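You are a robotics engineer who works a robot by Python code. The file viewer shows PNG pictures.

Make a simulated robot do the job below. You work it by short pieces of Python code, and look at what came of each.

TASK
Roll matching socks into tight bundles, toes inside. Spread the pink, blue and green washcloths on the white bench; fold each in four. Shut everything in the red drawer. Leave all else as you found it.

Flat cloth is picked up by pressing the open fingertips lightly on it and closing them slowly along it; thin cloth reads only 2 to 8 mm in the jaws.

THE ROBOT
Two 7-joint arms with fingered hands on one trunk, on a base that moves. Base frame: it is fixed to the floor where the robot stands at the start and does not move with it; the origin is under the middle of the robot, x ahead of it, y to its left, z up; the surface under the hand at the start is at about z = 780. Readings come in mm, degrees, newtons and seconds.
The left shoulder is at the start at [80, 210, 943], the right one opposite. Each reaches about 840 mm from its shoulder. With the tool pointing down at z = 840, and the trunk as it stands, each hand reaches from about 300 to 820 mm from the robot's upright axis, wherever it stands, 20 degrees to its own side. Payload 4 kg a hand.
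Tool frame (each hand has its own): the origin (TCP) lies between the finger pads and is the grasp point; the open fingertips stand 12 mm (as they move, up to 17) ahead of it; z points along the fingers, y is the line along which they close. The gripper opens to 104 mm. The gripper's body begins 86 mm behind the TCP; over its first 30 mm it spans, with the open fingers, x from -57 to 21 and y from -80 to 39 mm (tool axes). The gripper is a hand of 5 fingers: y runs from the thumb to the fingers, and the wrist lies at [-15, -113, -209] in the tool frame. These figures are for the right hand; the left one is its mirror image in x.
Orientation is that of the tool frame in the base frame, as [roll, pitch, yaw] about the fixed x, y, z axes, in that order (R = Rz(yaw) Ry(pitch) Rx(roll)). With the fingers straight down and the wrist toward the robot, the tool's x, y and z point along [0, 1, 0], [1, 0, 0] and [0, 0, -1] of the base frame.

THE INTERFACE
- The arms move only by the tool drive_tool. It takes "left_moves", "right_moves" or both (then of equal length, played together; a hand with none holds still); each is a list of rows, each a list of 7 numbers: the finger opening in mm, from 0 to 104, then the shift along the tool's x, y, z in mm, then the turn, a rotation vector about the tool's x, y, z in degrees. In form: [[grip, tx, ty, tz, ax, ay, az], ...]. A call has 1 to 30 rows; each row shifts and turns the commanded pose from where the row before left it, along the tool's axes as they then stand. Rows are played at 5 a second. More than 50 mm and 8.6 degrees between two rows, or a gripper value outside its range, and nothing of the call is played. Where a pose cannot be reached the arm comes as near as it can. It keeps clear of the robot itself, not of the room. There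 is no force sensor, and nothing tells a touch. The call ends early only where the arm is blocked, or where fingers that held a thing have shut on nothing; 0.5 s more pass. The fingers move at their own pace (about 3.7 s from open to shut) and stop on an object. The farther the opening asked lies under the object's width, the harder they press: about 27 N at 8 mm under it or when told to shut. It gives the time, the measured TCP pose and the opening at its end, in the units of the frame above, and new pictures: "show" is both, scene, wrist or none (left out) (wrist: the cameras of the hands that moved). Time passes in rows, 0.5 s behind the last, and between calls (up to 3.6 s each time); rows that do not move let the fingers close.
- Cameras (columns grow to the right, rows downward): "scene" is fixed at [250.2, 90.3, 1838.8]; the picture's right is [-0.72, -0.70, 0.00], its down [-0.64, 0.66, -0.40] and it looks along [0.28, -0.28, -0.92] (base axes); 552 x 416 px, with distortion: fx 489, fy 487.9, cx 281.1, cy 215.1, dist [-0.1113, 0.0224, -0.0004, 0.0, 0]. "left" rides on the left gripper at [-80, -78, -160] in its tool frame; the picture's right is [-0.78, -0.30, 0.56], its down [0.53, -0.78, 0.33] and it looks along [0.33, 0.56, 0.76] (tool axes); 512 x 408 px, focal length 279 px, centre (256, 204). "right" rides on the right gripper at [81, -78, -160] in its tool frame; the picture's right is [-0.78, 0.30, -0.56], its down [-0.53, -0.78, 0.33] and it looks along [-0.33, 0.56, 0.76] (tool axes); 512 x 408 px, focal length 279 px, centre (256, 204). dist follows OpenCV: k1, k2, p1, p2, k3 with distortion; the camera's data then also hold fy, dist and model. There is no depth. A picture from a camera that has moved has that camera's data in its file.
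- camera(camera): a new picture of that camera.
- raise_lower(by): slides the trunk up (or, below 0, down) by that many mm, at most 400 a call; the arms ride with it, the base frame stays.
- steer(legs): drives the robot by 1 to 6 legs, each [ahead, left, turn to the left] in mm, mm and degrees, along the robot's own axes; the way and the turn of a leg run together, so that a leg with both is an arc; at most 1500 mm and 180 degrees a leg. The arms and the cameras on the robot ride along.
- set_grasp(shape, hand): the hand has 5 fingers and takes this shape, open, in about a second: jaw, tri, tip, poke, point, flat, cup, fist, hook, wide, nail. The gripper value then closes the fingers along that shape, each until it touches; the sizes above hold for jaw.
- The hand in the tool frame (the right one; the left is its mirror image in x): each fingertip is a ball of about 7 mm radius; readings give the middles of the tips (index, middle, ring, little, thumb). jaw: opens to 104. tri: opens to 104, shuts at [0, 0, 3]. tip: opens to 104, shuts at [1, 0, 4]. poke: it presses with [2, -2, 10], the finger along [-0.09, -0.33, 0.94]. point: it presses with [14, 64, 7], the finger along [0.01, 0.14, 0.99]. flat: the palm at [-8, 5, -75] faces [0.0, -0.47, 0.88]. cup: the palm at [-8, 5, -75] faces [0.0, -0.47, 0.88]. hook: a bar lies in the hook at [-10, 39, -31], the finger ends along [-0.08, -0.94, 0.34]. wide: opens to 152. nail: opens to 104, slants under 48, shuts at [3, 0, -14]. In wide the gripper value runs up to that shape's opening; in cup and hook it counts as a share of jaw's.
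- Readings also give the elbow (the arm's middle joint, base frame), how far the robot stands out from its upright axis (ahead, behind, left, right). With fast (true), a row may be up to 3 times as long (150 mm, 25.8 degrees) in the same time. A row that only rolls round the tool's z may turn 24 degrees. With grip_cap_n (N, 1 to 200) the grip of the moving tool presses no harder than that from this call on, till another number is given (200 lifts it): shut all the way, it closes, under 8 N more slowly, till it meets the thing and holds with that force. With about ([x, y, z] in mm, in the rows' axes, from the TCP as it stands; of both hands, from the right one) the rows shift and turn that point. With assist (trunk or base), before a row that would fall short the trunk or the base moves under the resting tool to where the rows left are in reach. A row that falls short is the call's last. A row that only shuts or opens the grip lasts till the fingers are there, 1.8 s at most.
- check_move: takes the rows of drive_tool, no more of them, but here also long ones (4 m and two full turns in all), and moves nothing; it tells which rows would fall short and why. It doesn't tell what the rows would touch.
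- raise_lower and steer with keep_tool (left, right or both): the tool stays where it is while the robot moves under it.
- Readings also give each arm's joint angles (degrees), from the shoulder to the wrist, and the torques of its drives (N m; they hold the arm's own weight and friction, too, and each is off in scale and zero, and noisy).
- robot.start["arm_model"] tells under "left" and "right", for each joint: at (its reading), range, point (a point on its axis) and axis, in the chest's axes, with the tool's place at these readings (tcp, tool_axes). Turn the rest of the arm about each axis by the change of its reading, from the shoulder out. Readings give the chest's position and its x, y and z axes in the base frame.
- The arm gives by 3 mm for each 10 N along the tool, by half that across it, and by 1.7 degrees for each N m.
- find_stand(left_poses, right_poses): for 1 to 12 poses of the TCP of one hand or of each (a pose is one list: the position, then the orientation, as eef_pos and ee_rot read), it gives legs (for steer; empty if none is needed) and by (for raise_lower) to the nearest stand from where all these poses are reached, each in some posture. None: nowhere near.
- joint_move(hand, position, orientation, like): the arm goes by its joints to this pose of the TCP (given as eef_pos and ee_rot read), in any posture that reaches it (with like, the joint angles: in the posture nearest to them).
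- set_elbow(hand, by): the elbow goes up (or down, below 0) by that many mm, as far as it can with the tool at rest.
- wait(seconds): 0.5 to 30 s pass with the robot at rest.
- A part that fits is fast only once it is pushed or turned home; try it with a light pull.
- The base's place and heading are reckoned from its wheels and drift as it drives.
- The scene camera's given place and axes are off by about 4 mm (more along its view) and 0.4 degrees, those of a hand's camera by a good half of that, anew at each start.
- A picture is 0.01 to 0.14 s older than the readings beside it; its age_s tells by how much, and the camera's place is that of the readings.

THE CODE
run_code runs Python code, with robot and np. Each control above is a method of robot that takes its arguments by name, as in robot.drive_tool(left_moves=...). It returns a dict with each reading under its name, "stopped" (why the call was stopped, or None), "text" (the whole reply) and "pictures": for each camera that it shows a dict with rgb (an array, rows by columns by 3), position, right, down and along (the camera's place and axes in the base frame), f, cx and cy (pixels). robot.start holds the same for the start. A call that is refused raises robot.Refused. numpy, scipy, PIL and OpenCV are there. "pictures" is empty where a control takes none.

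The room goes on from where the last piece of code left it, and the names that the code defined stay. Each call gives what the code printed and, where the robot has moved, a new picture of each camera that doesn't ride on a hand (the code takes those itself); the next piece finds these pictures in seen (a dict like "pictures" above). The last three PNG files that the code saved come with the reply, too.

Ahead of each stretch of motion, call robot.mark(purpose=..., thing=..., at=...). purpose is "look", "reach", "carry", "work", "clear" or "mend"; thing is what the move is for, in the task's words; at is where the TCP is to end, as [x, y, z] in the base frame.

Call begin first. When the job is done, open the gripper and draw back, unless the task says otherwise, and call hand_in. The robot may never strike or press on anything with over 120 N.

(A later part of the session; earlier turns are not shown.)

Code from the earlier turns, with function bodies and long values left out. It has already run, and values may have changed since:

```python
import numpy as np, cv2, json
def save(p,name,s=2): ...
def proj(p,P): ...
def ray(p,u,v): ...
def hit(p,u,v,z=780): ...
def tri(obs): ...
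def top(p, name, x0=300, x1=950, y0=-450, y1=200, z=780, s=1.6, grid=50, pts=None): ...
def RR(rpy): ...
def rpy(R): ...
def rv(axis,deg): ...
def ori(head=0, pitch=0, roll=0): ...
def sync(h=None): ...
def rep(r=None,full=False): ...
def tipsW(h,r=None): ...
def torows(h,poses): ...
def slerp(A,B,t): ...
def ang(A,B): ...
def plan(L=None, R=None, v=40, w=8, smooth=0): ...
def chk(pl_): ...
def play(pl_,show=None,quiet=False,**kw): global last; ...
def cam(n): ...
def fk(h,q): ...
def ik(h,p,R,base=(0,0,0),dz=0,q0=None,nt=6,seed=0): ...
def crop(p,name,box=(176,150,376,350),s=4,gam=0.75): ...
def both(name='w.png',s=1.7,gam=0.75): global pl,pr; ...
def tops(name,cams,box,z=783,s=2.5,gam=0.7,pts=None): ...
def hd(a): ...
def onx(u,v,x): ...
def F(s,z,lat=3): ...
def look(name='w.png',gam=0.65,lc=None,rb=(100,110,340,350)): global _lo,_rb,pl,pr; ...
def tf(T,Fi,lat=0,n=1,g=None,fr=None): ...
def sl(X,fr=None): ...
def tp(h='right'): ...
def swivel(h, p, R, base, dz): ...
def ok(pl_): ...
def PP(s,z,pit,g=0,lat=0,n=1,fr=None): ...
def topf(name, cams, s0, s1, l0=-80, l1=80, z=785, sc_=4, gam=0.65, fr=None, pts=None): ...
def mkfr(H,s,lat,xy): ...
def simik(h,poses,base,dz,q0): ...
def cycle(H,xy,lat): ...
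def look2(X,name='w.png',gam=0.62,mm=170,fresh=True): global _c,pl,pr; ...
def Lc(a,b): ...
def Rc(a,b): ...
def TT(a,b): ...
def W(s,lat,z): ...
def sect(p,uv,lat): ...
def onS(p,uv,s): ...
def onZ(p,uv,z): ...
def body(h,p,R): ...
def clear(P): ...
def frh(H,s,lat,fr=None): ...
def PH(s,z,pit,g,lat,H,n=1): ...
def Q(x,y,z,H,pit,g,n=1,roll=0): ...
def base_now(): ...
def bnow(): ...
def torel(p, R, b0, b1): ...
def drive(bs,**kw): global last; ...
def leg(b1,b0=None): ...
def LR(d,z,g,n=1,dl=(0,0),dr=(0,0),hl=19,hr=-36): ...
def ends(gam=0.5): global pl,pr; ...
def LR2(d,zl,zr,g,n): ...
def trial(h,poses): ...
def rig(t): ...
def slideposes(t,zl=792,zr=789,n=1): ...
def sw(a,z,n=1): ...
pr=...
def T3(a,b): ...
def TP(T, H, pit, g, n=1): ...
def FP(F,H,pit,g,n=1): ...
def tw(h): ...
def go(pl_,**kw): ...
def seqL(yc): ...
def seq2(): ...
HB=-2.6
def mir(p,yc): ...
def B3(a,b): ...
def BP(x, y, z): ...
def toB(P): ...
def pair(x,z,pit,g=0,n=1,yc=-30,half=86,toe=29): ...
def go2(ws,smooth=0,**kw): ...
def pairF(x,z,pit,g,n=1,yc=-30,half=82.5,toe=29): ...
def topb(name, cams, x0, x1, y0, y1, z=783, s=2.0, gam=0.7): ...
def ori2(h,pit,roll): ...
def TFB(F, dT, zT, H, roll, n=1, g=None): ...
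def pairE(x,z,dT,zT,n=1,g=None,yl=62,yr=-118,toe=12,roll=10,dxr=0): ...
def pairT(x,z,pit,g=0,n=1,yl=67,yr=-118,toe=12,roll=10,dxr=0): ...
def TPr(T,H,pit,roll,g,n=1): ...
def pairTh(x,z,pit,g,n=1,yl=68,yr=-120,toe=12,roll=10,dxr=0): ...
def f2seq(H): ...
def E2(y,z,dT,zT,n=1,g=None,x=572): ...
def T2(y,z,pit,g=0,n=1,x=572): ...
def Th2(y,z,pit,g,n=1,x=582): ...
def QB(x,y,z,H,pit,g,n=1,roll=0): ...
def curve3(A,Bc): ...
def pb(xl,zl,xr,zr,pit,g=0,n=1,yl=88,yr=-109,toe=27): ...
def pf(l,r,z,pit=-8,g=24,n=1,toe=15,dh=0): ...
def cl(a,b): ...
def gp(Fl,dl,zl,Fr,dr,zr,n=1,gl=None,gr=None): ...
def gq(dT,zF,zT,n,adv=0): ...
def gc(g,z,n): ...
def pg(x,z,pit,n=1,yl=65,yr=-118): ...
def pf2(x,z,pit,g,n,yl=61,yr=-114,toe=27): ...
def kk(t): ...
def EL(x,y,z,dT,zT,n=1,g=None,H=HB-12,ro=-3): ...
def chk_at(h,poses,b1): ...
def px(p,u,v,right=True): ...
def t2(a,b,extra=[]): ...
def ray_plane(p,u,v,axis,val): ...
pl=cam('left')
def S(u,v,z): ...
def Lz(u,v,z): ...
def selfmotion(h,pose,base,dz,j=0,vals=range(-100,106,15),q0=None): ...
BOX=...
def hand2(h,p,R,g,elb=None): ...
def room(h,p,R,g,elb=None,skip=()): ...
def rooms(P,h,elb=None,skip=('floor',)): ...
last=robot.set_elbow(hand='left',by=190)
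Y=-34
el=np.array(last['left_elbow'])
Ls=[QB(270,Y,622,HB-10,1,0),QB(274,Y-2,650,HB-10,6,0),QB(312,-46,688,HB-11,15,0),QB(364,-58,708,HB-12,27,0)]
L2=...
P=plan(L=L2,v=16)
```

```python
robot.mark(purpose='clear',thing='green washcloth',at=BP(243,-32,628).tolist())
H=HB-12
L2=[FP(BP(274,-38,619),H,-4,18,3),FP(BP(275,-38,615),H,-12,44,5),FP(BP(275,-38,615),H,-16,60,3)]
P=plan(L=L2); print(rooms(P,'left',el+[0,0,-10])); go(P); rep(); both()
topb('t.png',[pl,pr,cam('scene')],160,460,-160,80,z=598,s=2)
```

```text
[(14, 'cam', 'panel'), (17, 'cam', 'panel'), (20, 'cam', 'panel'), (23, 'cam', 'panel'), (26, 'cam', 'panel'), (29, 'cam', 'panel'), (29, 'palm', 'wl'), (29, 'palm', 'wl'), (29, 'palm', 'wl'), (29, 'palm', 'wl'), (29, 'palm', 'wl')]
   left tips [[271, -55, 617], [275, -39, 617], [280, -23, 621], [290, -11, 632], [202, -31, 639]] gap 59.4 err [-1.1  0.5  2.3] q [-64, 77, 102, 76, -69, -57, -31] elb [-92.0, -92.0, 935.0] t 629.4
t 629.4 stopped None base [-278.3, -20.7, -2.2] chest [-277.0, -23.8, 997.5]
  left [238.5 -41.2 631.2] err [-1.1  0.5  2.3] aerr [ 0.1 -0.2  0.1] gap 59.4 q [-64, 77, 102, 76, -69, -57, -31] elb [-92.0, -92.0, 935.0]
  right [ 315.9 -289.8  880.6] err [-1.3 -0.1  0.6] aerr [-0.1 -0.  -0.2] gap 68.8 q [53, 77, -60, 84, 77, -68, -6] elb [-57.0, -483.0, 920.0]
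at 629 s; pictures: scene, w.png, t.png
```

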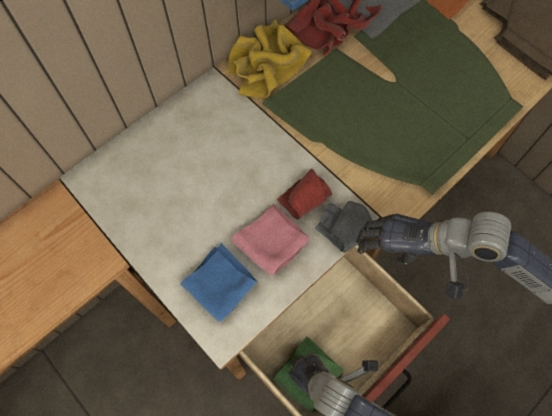

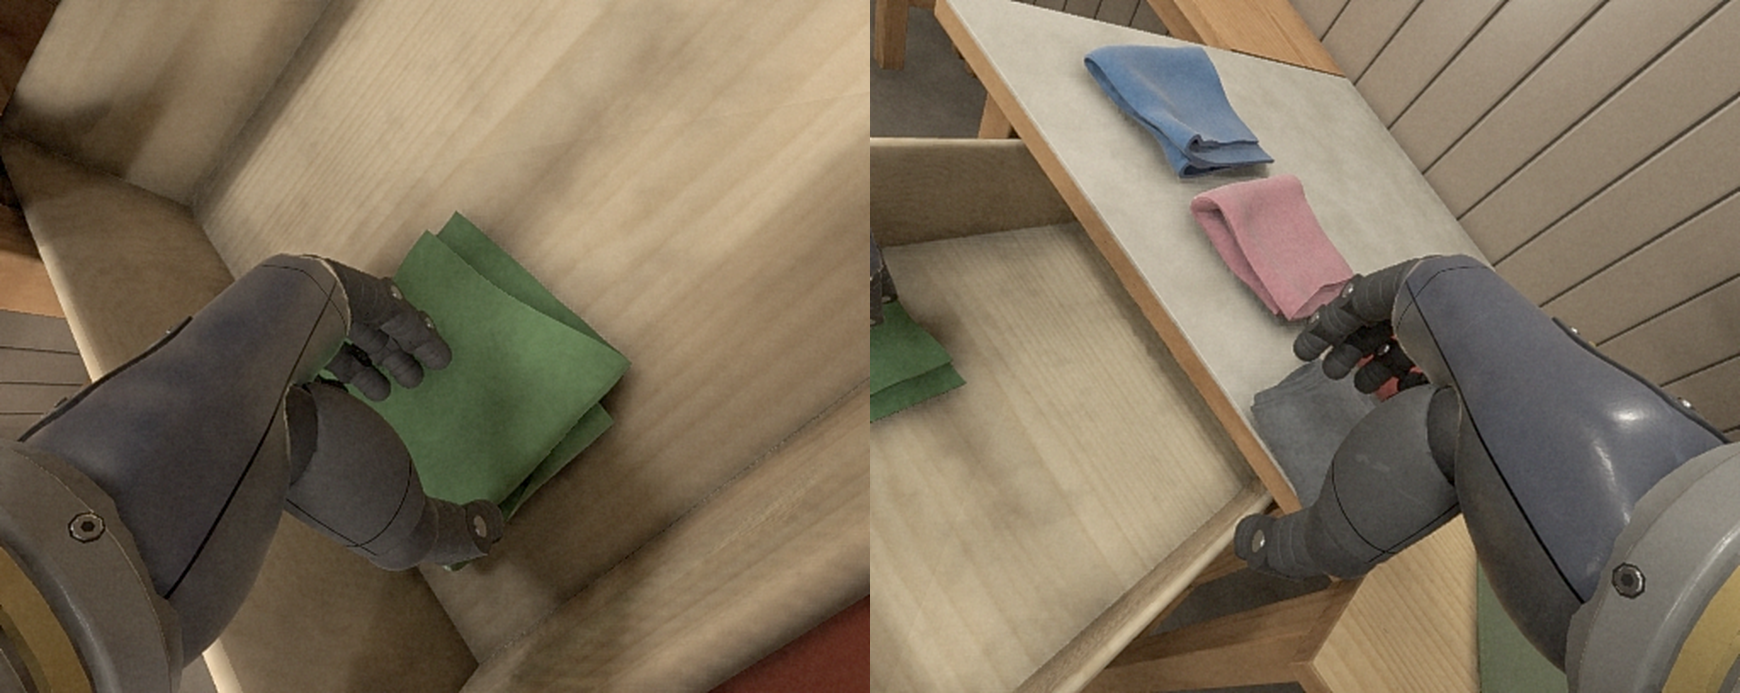

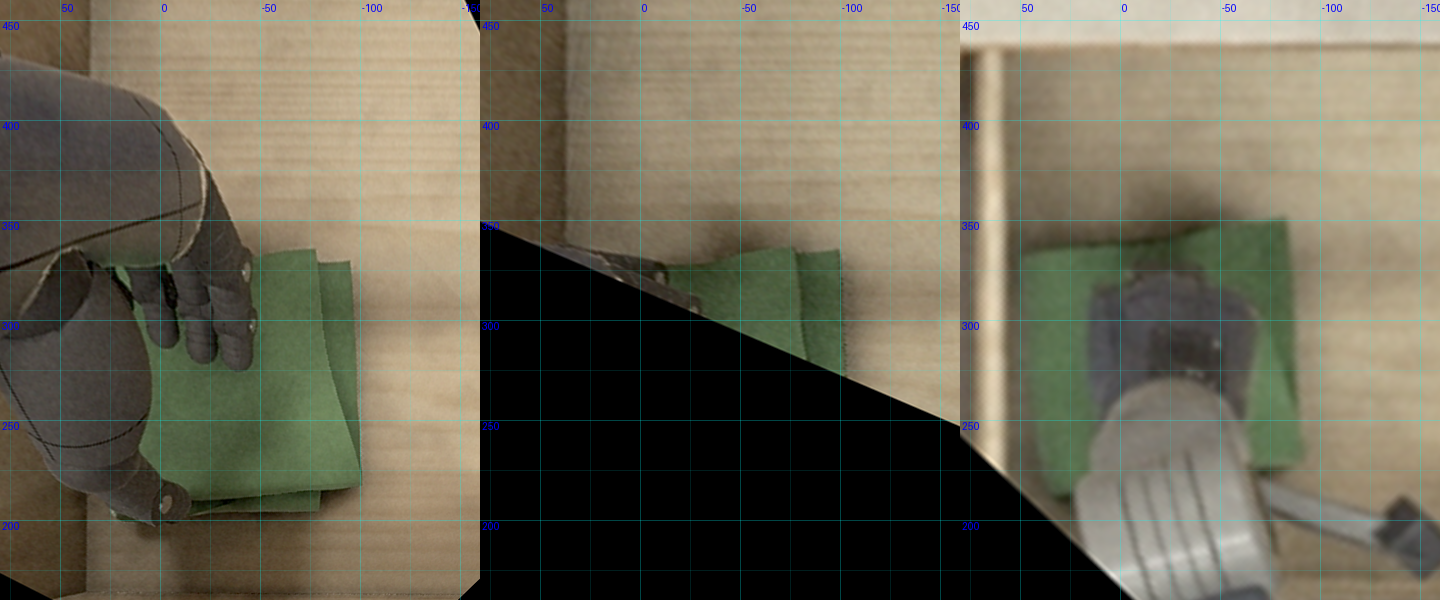

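```python
robot.mark(purpose='carry',thing='green washcloth',at=BP(450,-26,606).tolist())
el=np.array(last['left_elbow']); H=HB-10
L2=[QB(268,-31,630,H,-6,34,3),QB(281,-31,620,H,1,16,3)]
P=plan(L=L2); print(rooms(P,'left',el+[0,0,-20])); go(P); t0=np.array(last['left_joint torques'])
P=plan(L=[QB(281,-31,606,H,1,16,3)]); print(rooms(P,'left',el+[0,0,-20])); go(P); print(np.array(last['left_joint torques'])-t0); both('g.png')
P=plan(L=[QB(320,-30,606,H,3,16,3)]); print(rooms(P,'left',el+[0,0,-20])); go(P); rep(); both()
topb('t.png',[pl,pr,cam('scene')],160,460,-160,80,z=598,s=2)
```

```text
[(28, 'palm', 'wl'), (27, 'palm', 'wl'), (26, 'palm', 'wl'), (25, 'palm', 'wl'), (24, 'palm', 'wl'), (21, 'cam', 'panel')]
   left tips [[293, -53, 620], [295, -35, 618], [300, -20, 622], [305, -5, 634], [262, -39, 619]] gap 19.8 err [-1.3  0.7  2.2] q [-67, 72, 104, 79, -49, -41, -42] elb [-110.0, -91.0, 911.0] t 631.1
[(19, 'cam', 'panel'), (17, 'cam', 'panel'), (14, 'flange', 'panel')]
   left tips [[290, -52, 604], [296, -35, 604], [300, -20, 608], [304, -5, 620], [263, -40, 605]] gap 15.7 err [-1.   0.6  2. ] q [-67, 70, 105, 78, -48, -40, -41] elb [-109.0, -88.0, 902.0] t 632.1
[-0.2 -0.  -0.1  0.2  0.1 -0.   0.1]
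[(18, 'palm', 'wl'), (17, 'palm', 'wl'), (17, 'palm', 'wl')]
   left tips [[329, -52, 605], [335, -35, 605], [339, -21, 608], [343, -6, 621], [303, -40, 604]] gap 16.4 err [-0.8  0.9  2.1] q [-60, 70, 103, 70, -49, -37, -40] elb [-79.0, -77.0, 902.0] t 633.2
t 633.2 stopped None base [-278.3, -20.7, -2.2] chest [-276.8, -23.8, 997.8]
  left [317.5 -43.6 608.1] err [-0.8  0.9  2.1] aerr [-0.1  0.2 -0.2] gap 16.4 q [-60, 70, 103, 70, -49, -37, -40] elb [-79.0, -77.0, 902.0]
  right [ 316.  -289.8  880.6] err [-1.2 -0.1  0.6] aerr [-0.1 -0.  -0.2] gap 68.8 q [53, 77, -60, 84, 77, -68, -6] elb [-57.0, -483.0, 920.0]
at 633 s; pictures: scene, g.png, w.png, t.png
```

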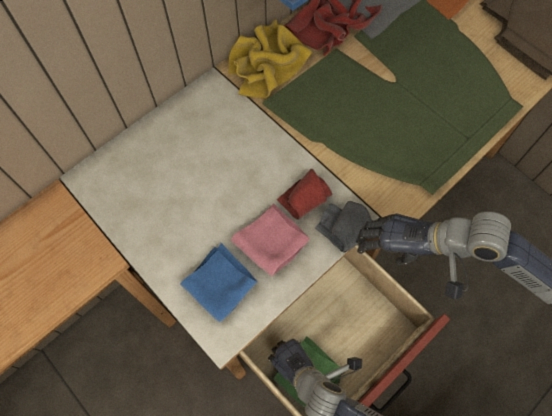

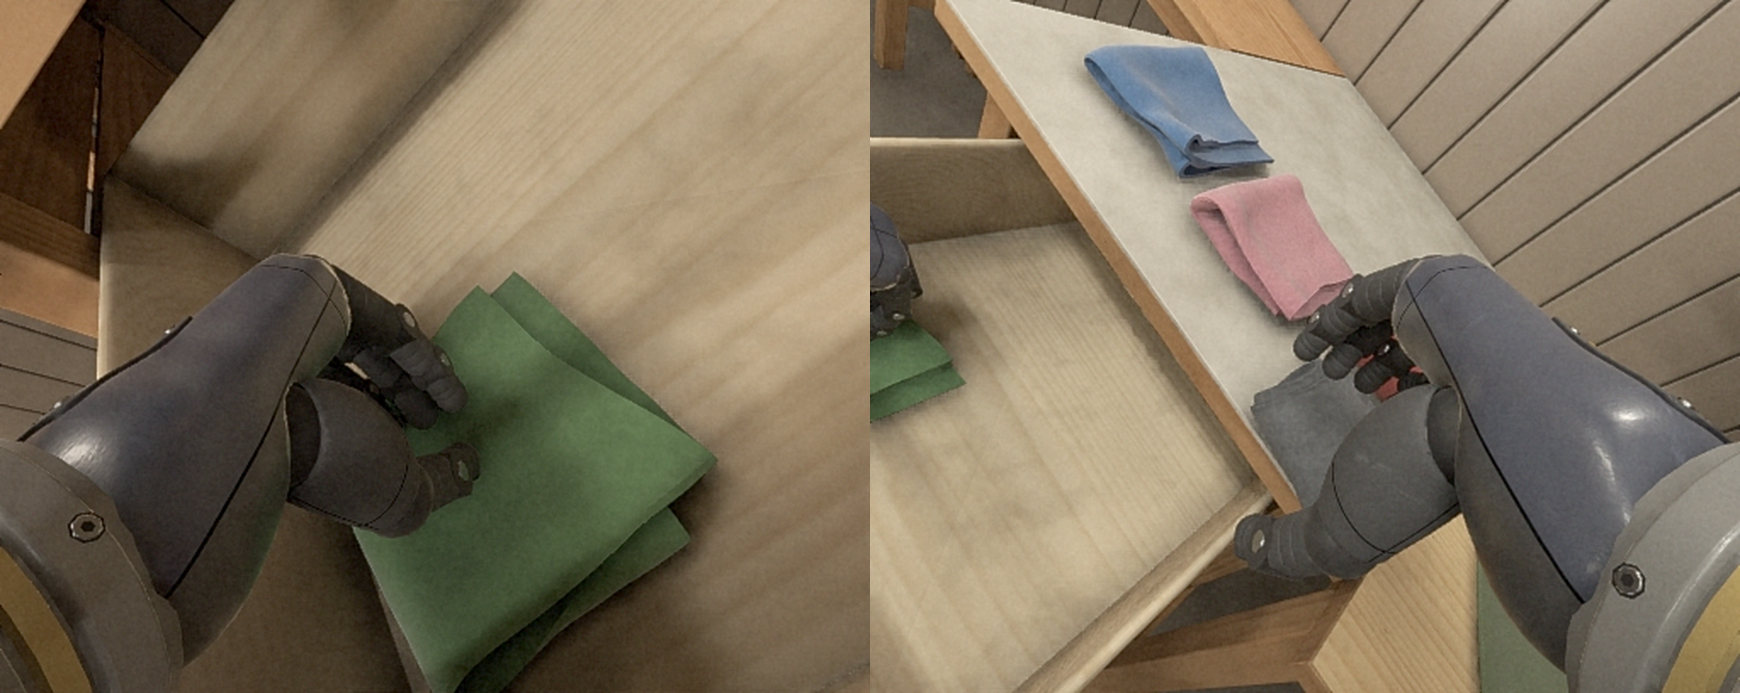

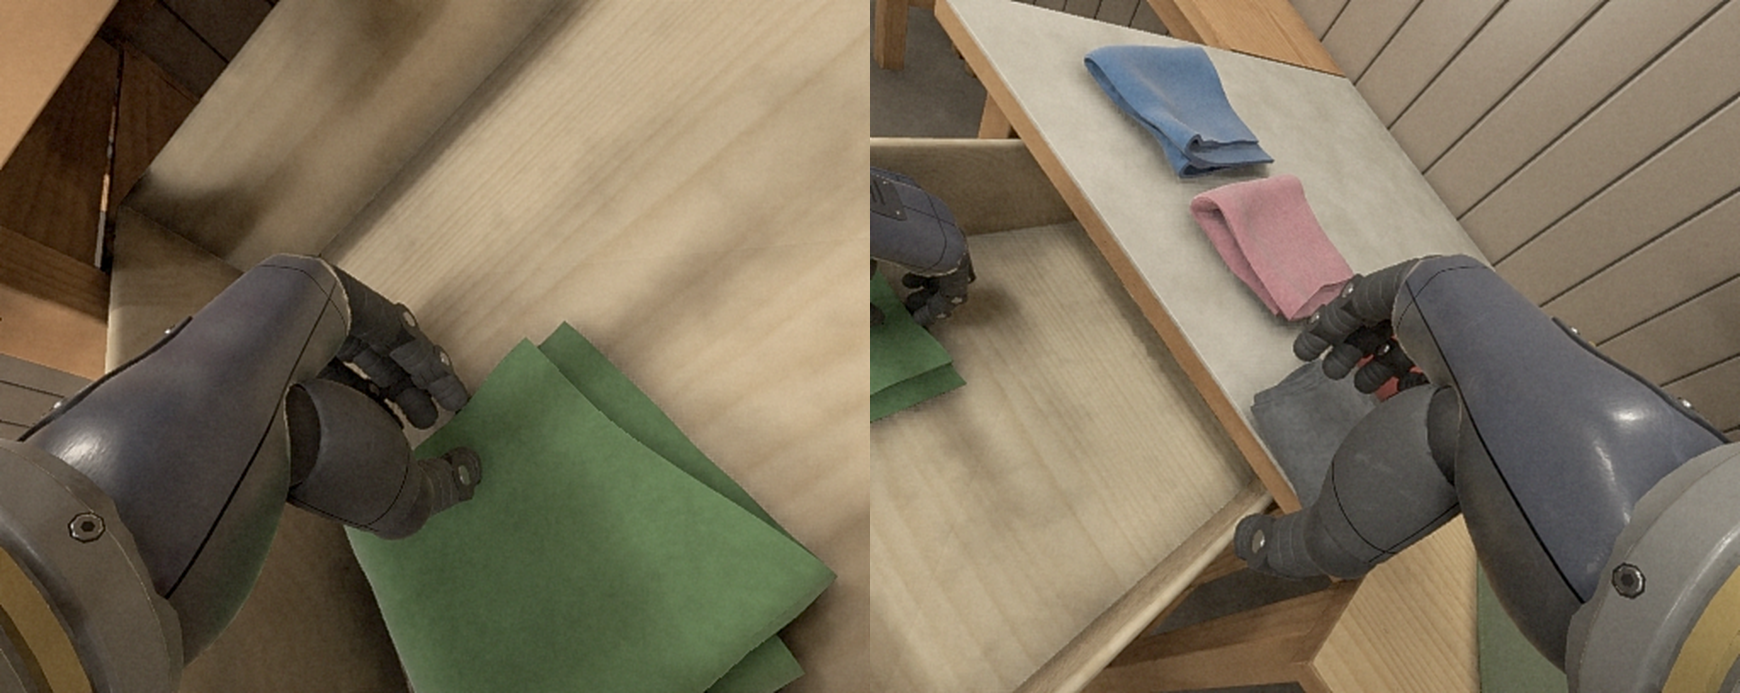

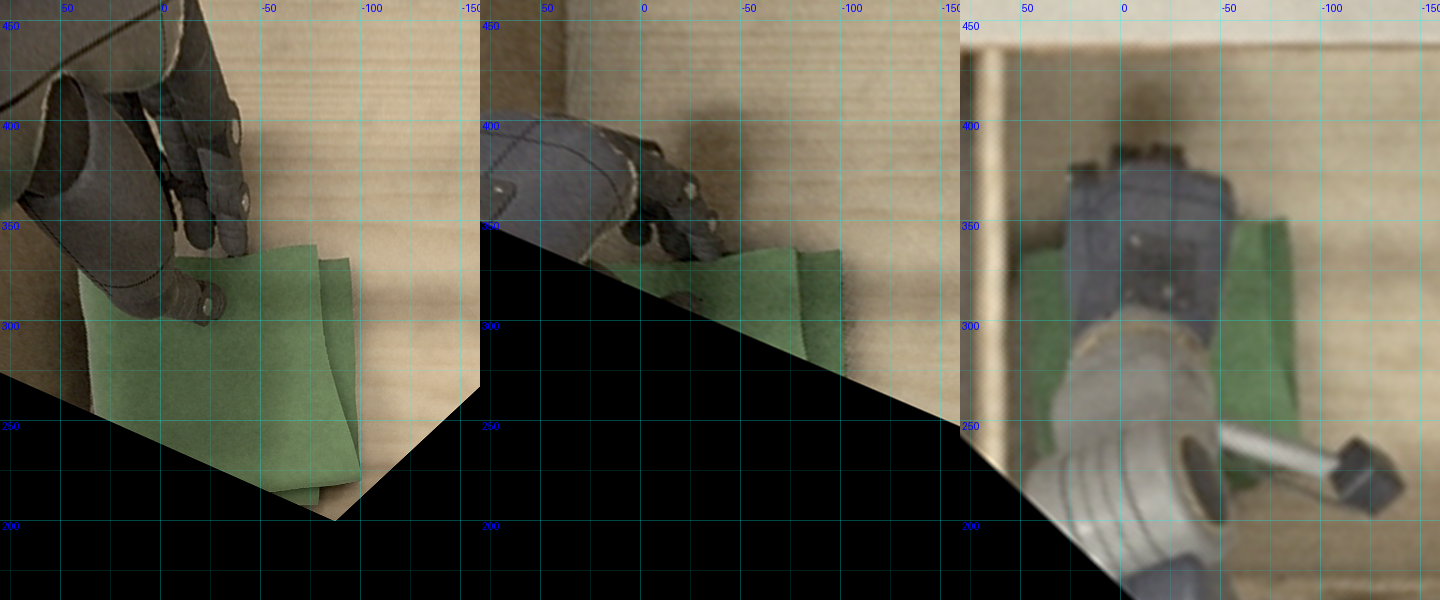

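```python
for a,b in(((528,338),(953,366)),((565,321),(965,384))):
    X,e=B3(a,b); print(np.round(toB(X),1),e)
# back-left floor corner: seen by the left camera now and earlier; right wall foot by the right camera
for z in(572,576,580,584):
    print(z,'left wall foot (L cam)',np.round(toB(hit(pl,353/1.7,555/1.7,z))),'(R cam)',np.round(toB(hit(pr,(1000-870)/1.7-.5,231/1.7-.5,z))),'back',np.round(toB(hit(pl,430/1.7,150/1.7,z))))
look2(BP(330,-75,592),mm=120,fresh=False)
```

```text
[336.  -79.8 597. ] 2.4
[337.6 -94.8 587. ] 0.6
572 left wall foot (L cam) [324.  61. 572.] (R cam) [449.  56. 572.] back [ 530. -107.  572.]
576 left wall foot (L cam) [322.  58. 576.] (R cam) [447.  54. 576.] back [ 524. -107.  576.]
580 left wall foot (L cam) [320.  55. 580.] (R cam) [445.  51. 580.] back [ 517. -107.  580.]
584 left wall foot (L cam) [318.  52. 584.] (R cam) [442.  48. 584.] back [ 511. -106.  584.]
at 633 s; pictures: w.png
```

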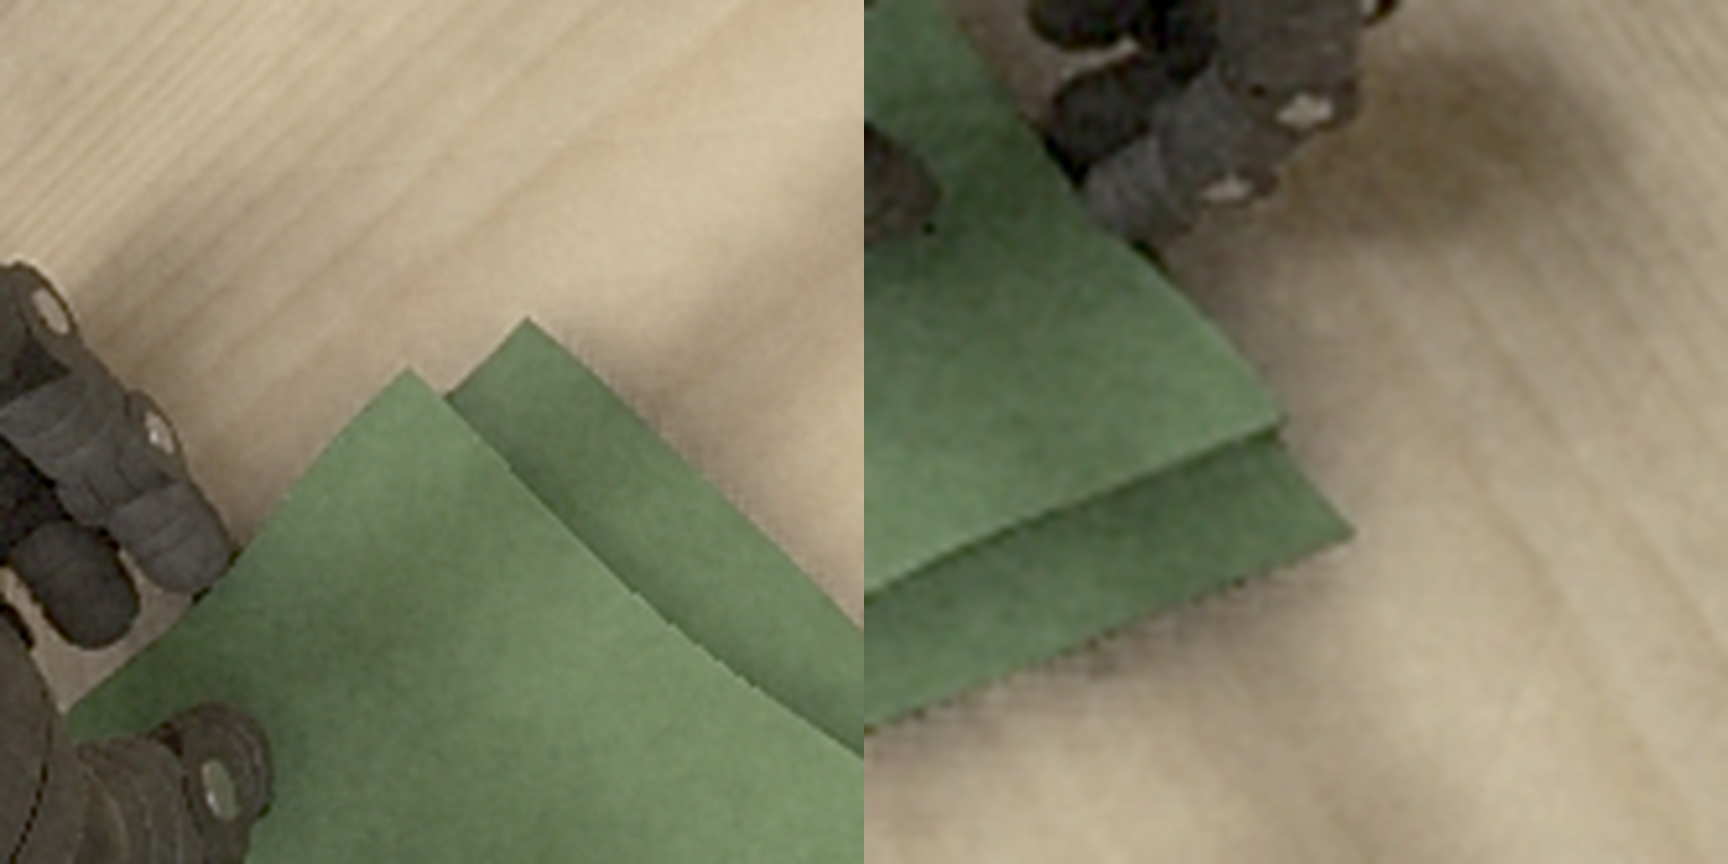

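```python
BOX['floor']=((146,540),(-320,58),(560,578)); BOX['back']=((523,540),(-320,58),(565,705)); BOX['wl']=((146,540),(51,62),(565,705))
P=plan(L=[QB(312,-30,611,H,2,16,1),QB(283,-31,609,H,1,16,2),QB(280,-31,599,H,1,16,3)]); print(rooms(P,'left',el+[0,0,-25])); go(P); print(np.array(last['left_joint torques'])-t0)
P=plan(L=[QB(320,-29,599,H,3,16,3)]); go(P); rep(); both()
topb('t.png',[pl,pr,cam('scene')],160,460,-160,80,z=595,s=2)
```

```text
[(22, 'palm', 'wl'), (22, 'palm', 'wl'), (18, 'cam', 'panel'), (15, 'flange', 'panel'), (12, 'flange', 'panel'), (10, 'flange', 'panel')]
   left tips [[290, -52, 598], [295, -35, 599], [299, -20, 602], [303, -5, 614], [263, -40, 598]] gap 16.7 err [-0.4  0.6  3.3] q [-67, 69, 104, 78, -46, -40, -42] elb [-111.0, -87.0, 896.0] t 634.7
[-0.2 -1.5  1.4  0.1 -0.3 -0.5 -0.1]
   left tips [[327, -50, 599], [333, -34, 599], [333, -17, 603], [337, -2, 614], [306, -41, 599]] gap 14.8 err [-1.3  1.2  2.6] q [-60, 70, 103, 69, -48, -37, -41] elb [-79.0, -75.0, 896.0] t 635.8
t 635.8 stopped None base [-278.3, -20.7, -2.2] chest [-277.2, -23.7, 996.6]
  left [317.1 -42.3 601.6] err [-1.3  1.2  2.6] aerr [ 0.   0.2 -0.3] gap 14.8 q [-60, 70, 103, 69, -48, -37, -41] elb [-79.0, -75.0, 896.0]
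  right [ 315.9 -289.8  880.7] err [-1.3 -0.1  0.7] aerr [-0.1 -0.  -0.2] gap 68.8 q [53, 77, -60, 84, 77, -68, -6] elb [-57.0, -483.0, 920.0]
at 636 s; pictures: scene, w.png, t.png
```

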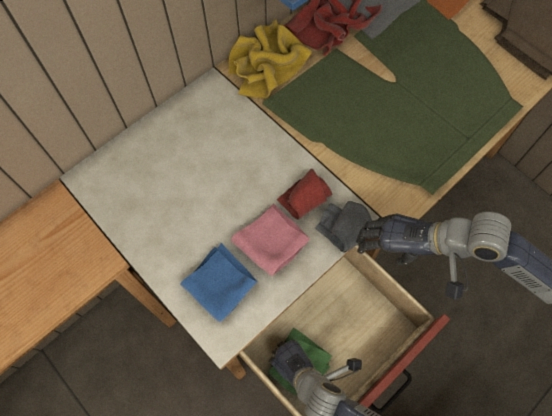

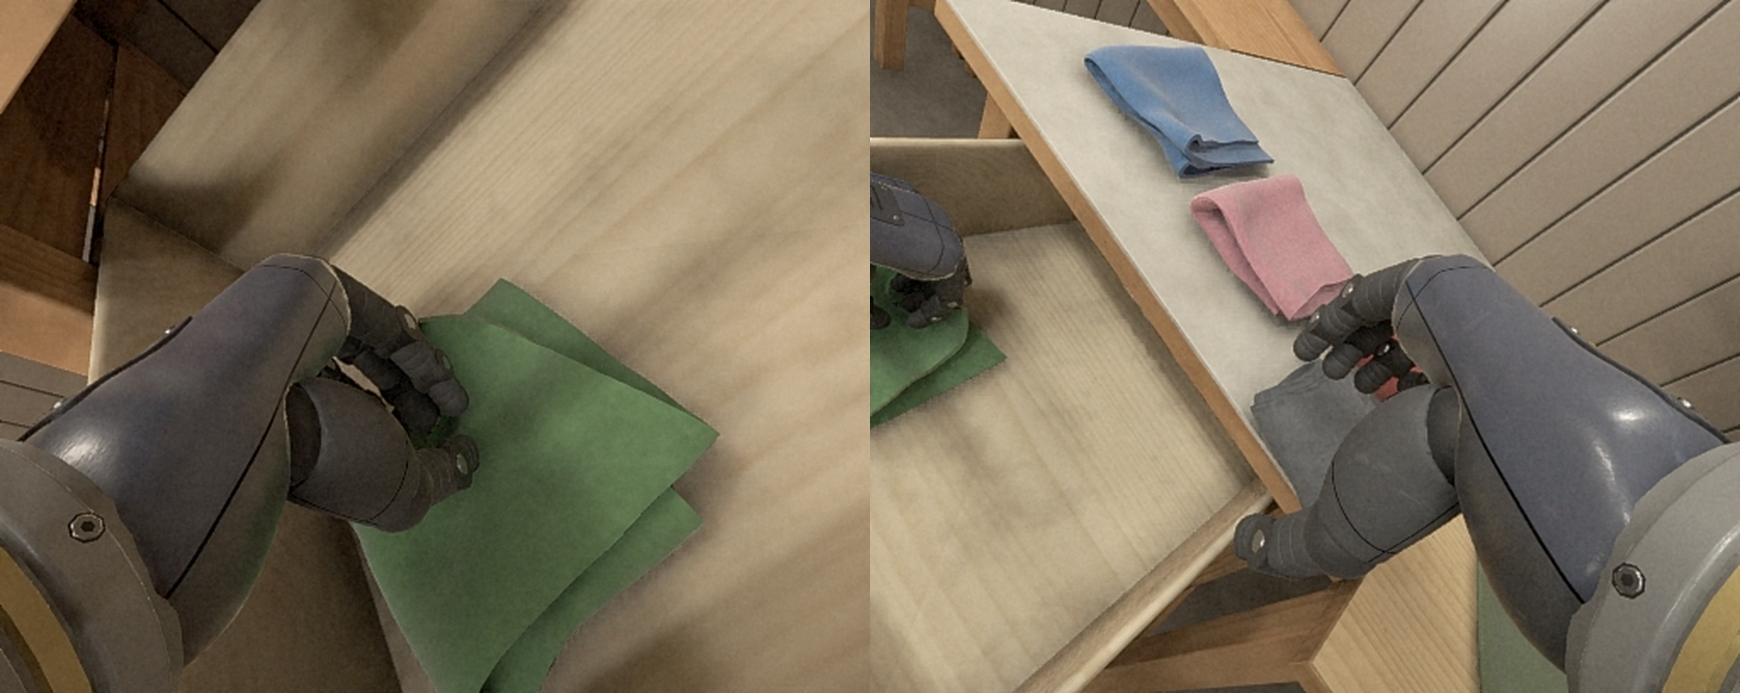

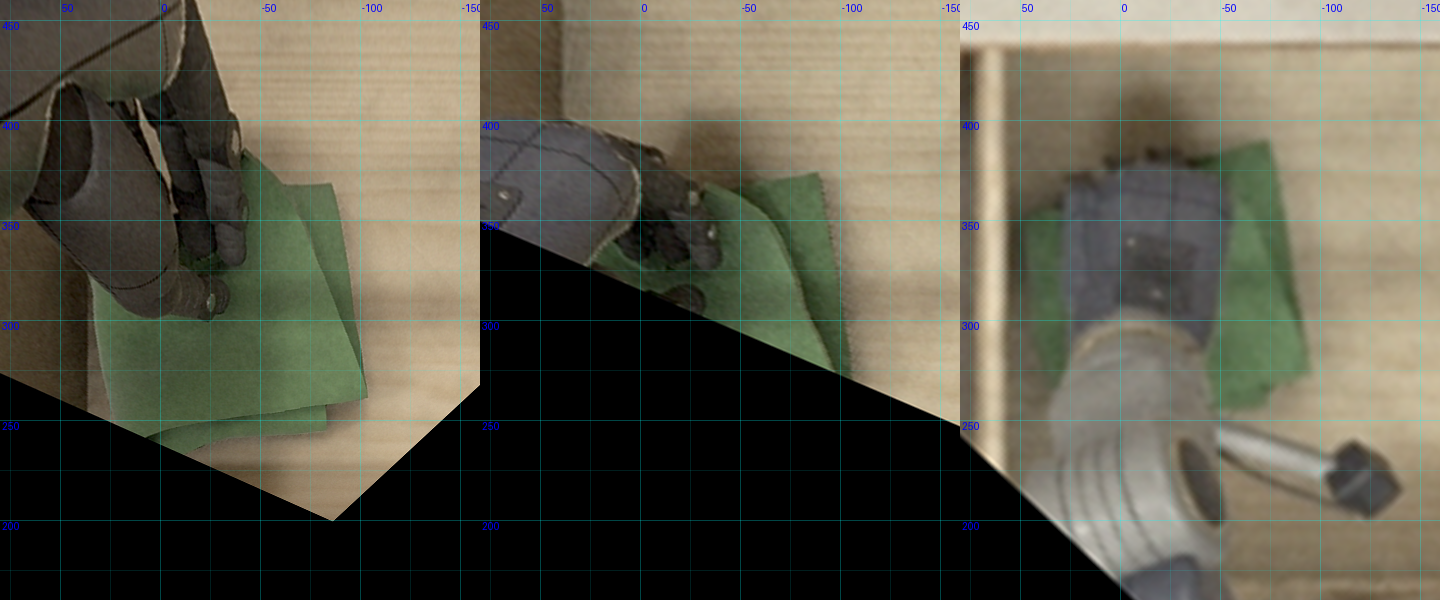

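```python
el=np.array(last['left_elbow'])
P=plan(L=[QB(345,-37,598.5,HB-15,5,14,3),QB(400,-39,599,HB-18,11,12,4)]); print(rooms(P,'left',el+[40,10,-10])); go(P); rep(); both()
topb('t.png',[pl,pr,cam('scene')],260,560,-160,80,z=595,s=2)
el=np.array(last['left_elbow'])
P=plan(L=[QB(440,-39,599.5,HB-18,16,10,3),QB(462,-39,599.5,HB-18,19,10,3)]); print(ok(P),rooms(P,'left',el+[30,10,-10]))
```

```text
[(18, 'palm', 'wl'), (19, 'palm', 'wl'), (20, 'palm', 'wl'), (19, 'palm', 'wl'), (18, 'palm', 'wl'), (16, 'palm', 'wl'), (15, 'flange', 'wl')]
   left tips [[407, -66, 601], [414, -51, 601], [420, -35, 605], [425, -20, 618], [384, -51, 597]] gap 12.4 err [-0.6  0.9  3.6] q [-46, 67, 96, 50, -37, -32, -52] elb [-23.0, -36.0, 881.0] t 637.7
t 637.7 stopped None base [-278.3, -20.7, -2.2] chest [-277.0, -23.6, 997.5]
  left [397.2 -56.2 602.6] err [-0.6  0.9  3.6] aerr [0.1 0.1 0.1] gap 12.4 q [-46, 67, 96, 50, -37, -32, -52] elb [-23.0, -36.0, 881.0]
  right [ 315.9 -289.7  880.7] err [-1.3 -0.   0.7] aerr [-0.1 -0.  -0.2] gap 68.8 q [53, 77, -60, 84, 77, -68, -6] elb [-57.0, -483.0, 920.0]
True [(13, 'flange', 'wl'), (10, 'flange', 'wl'), (8, 'flange', 'wl'), (6, 'flange', 'wl'), (5, 'flange', 'wl'), (3, 'flange', 'wl')]
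at 638 s; pictures: scene, w.png, t.png
```

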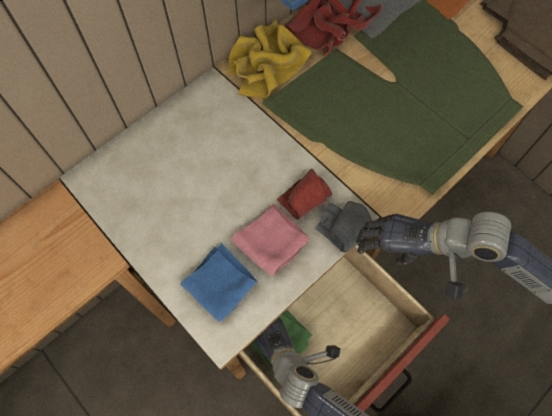

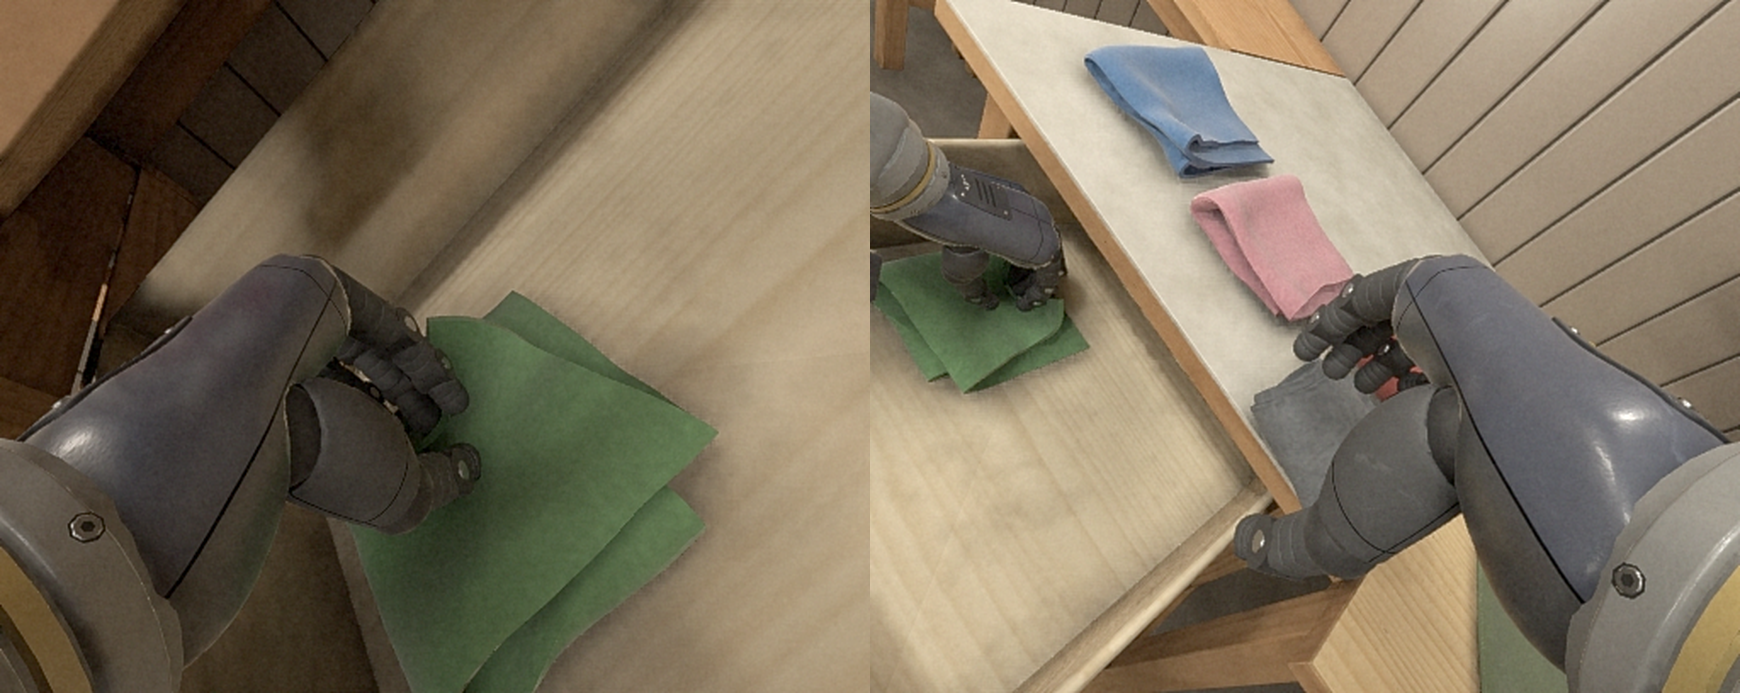

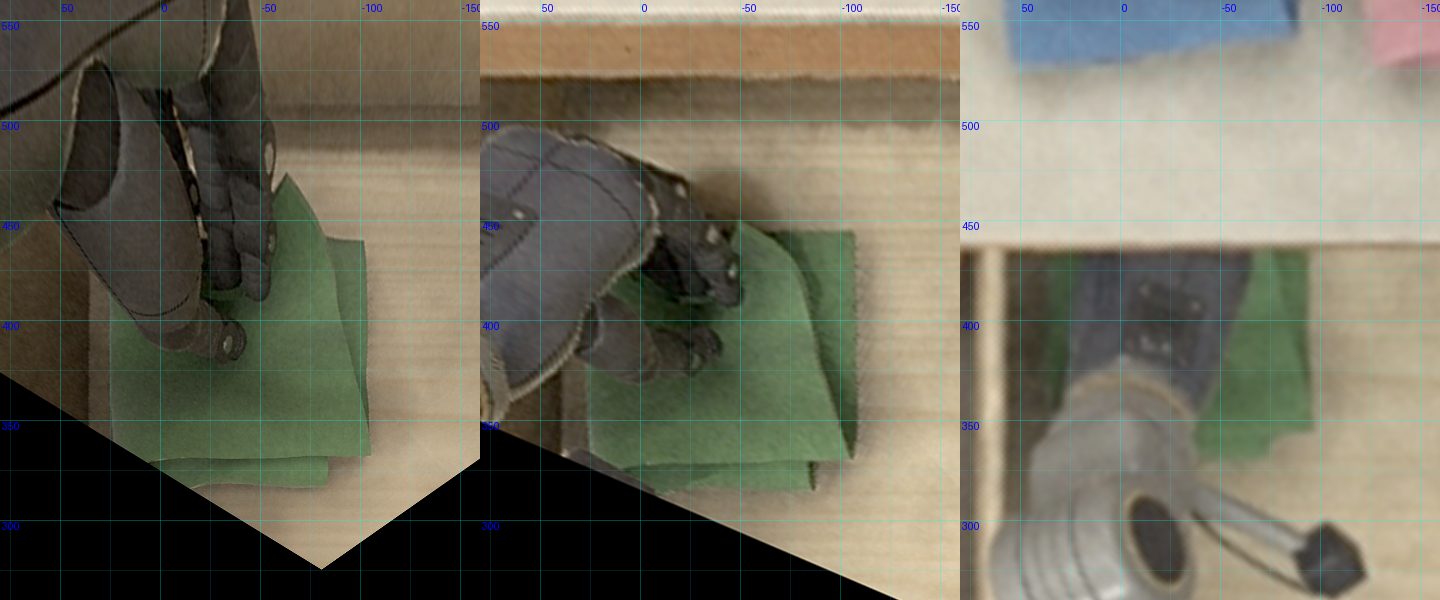

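```python
P=plan(L=[QB(435,-31,599.5,HB-18,15,11,3,roll=5),QB(464,-25,599.5,HB-17,19,10,3,roll=9)]); print(ok(P),rooms(P,'left',el+[30,10,-10]))
go(P); rep(); both()
topb('t.png',[pl,pr,cam('scene')],260,560,-160,80,z=595,s=2)
```

```text
True [(15, 'flange', 'wl'), (14, 'flange', 'wl'), (13, 'palm', 'slab'), (12, 'palm', 'slab'), (11, 'palm', 'slab'), (12, 'palm', 'slab')]
   left tips [[472, -55, 602], [477, -40, 604], [481, -24, 611], [483, -11, 625], [452, -41, 596]] gap 9.8 err [-0.7  0.2  3.4] q [-37, 66, 95, 32, -51, -12, -44] elb [10.0, -5.0, 878.0] t 639.3
t 639.3 stopped None base [-278.3, -20.7, -2.2] chest [-277.0, -23.6, 996.8]
  left [461.7 -45.8 602.9] err [-0.7  0.2  3.4] aerr [ 0.1  0.1 -0.1] gap 9.8 q [-37, 66, 95, 32, -51, -12, -44] elb [10.0, -5.0, 878.0]
  right [ 315.8 -289.8  880.7] err [-1.4 -0.1  0.7] aerr [-0.1 -0.  -0.2] gap 68.8 q [53, 77, -60, 84, 77, -69, -6] elb [-57.0, -483.0, 920.0]
at 639 s; pictures: scene, w.png, t.png
```

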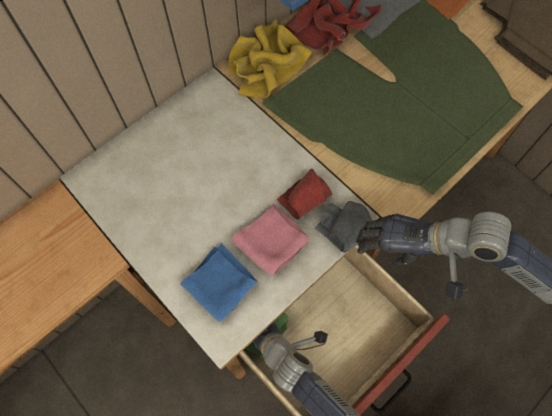

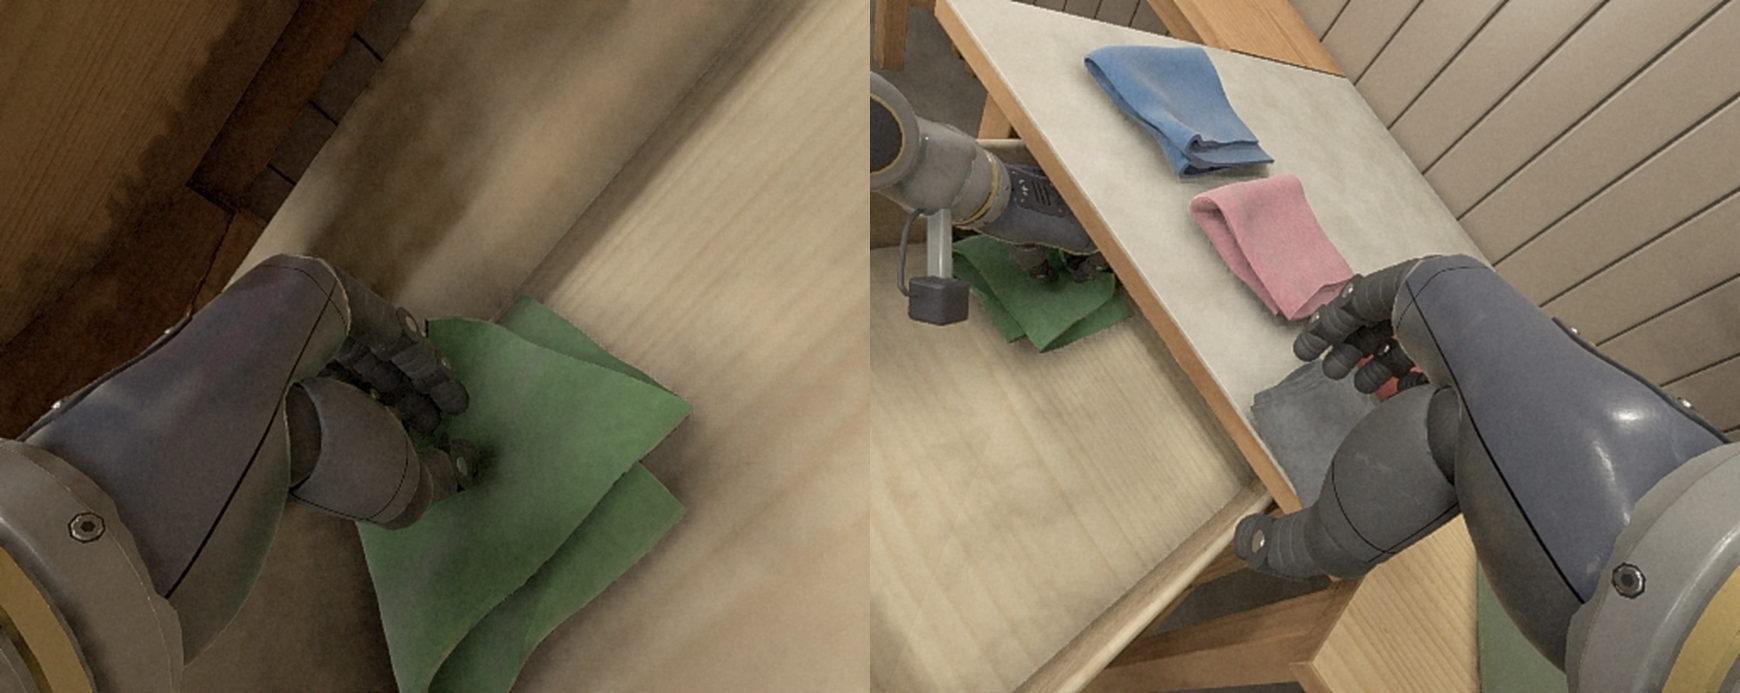

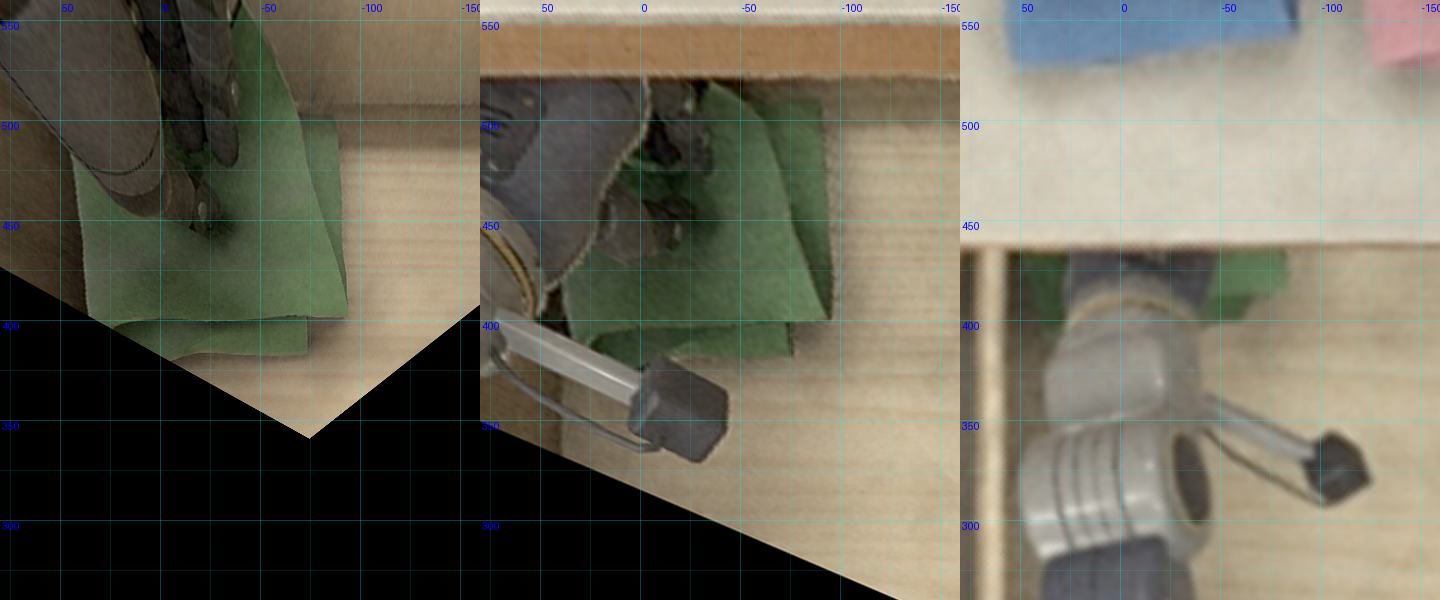

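```python
robot.mark(purpose='clear',thing='green washcloth',at=BP(340,-25,780).tolist())
el=np.array(last['left_elbow'])
Ls=[QB(457,-26,610,HB-17,20,10,2,roll=9),QB(425,-30,628,HB-16,21,14,2,roll=7),QB(372,-35,660,HB-14,19,20,2,roll=3),QB(335,-32,715,HB-12,14,28,2),QB(335,-22,790,HB-10,9,36,2)]
P=plan(L=Ls,smooth=1); print(rooms(P,'left',el+[-40,-10,0])); go(P); rep(); both()
topb('t.png',[pl,pr],330,660,-240,120,z=795,s=2); topb('t2.png',[pl,pr],300,560,-160,80,z=595,s=2)
```

```text
[(8, 'palm', 'slab'), (5, 'palm', 'slab'), (6, 'palm', 'slab'), (1, 'palm', 'slab'), (-4, 'palm', 'slab'), (-1, 'knuck', 'slab'), (4, 'knuck', 'slab'), (6, 'fing', 'slab'), (10, 'fing', 'slab'), (28, 'tip', 'slab')]
   left tips [[356, -47, 792], [359, -31, 792], [363, -15, 796], [366, -1, 809], [308, -31, 784]] gap 35.5 err [-1.2  0.9  1.8] q [-64, 86, 88, 84, -58, -52, -39] elb [-89.0, -97.0, 974.0] t 642.4
t 642.4 stopped None base [-278.3, -20.7, -2.2] chest [-277.0, -23.8, 997.3]
  left [332.5 -36.3 791.8] err [-1.2  0.9  1.8] aerr [ 0.1 -0.2  0.1] gap 35.5 q [-64, 86, 88, 84, -58, -52, -39] elb [-89.0, -97.0, 974.0]
  right [ 316.  -289.8  880.7] err [-1.2 -0.1  0.7] aerr [-0.1 -0.  -0.2] gap 68.8 q [53, 77, -60, 84, 77, -68, -6] elb [-57.0, -483.0, 920.0]
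at 642 s; pictures: scene, w.png, t.png, t2.png
```

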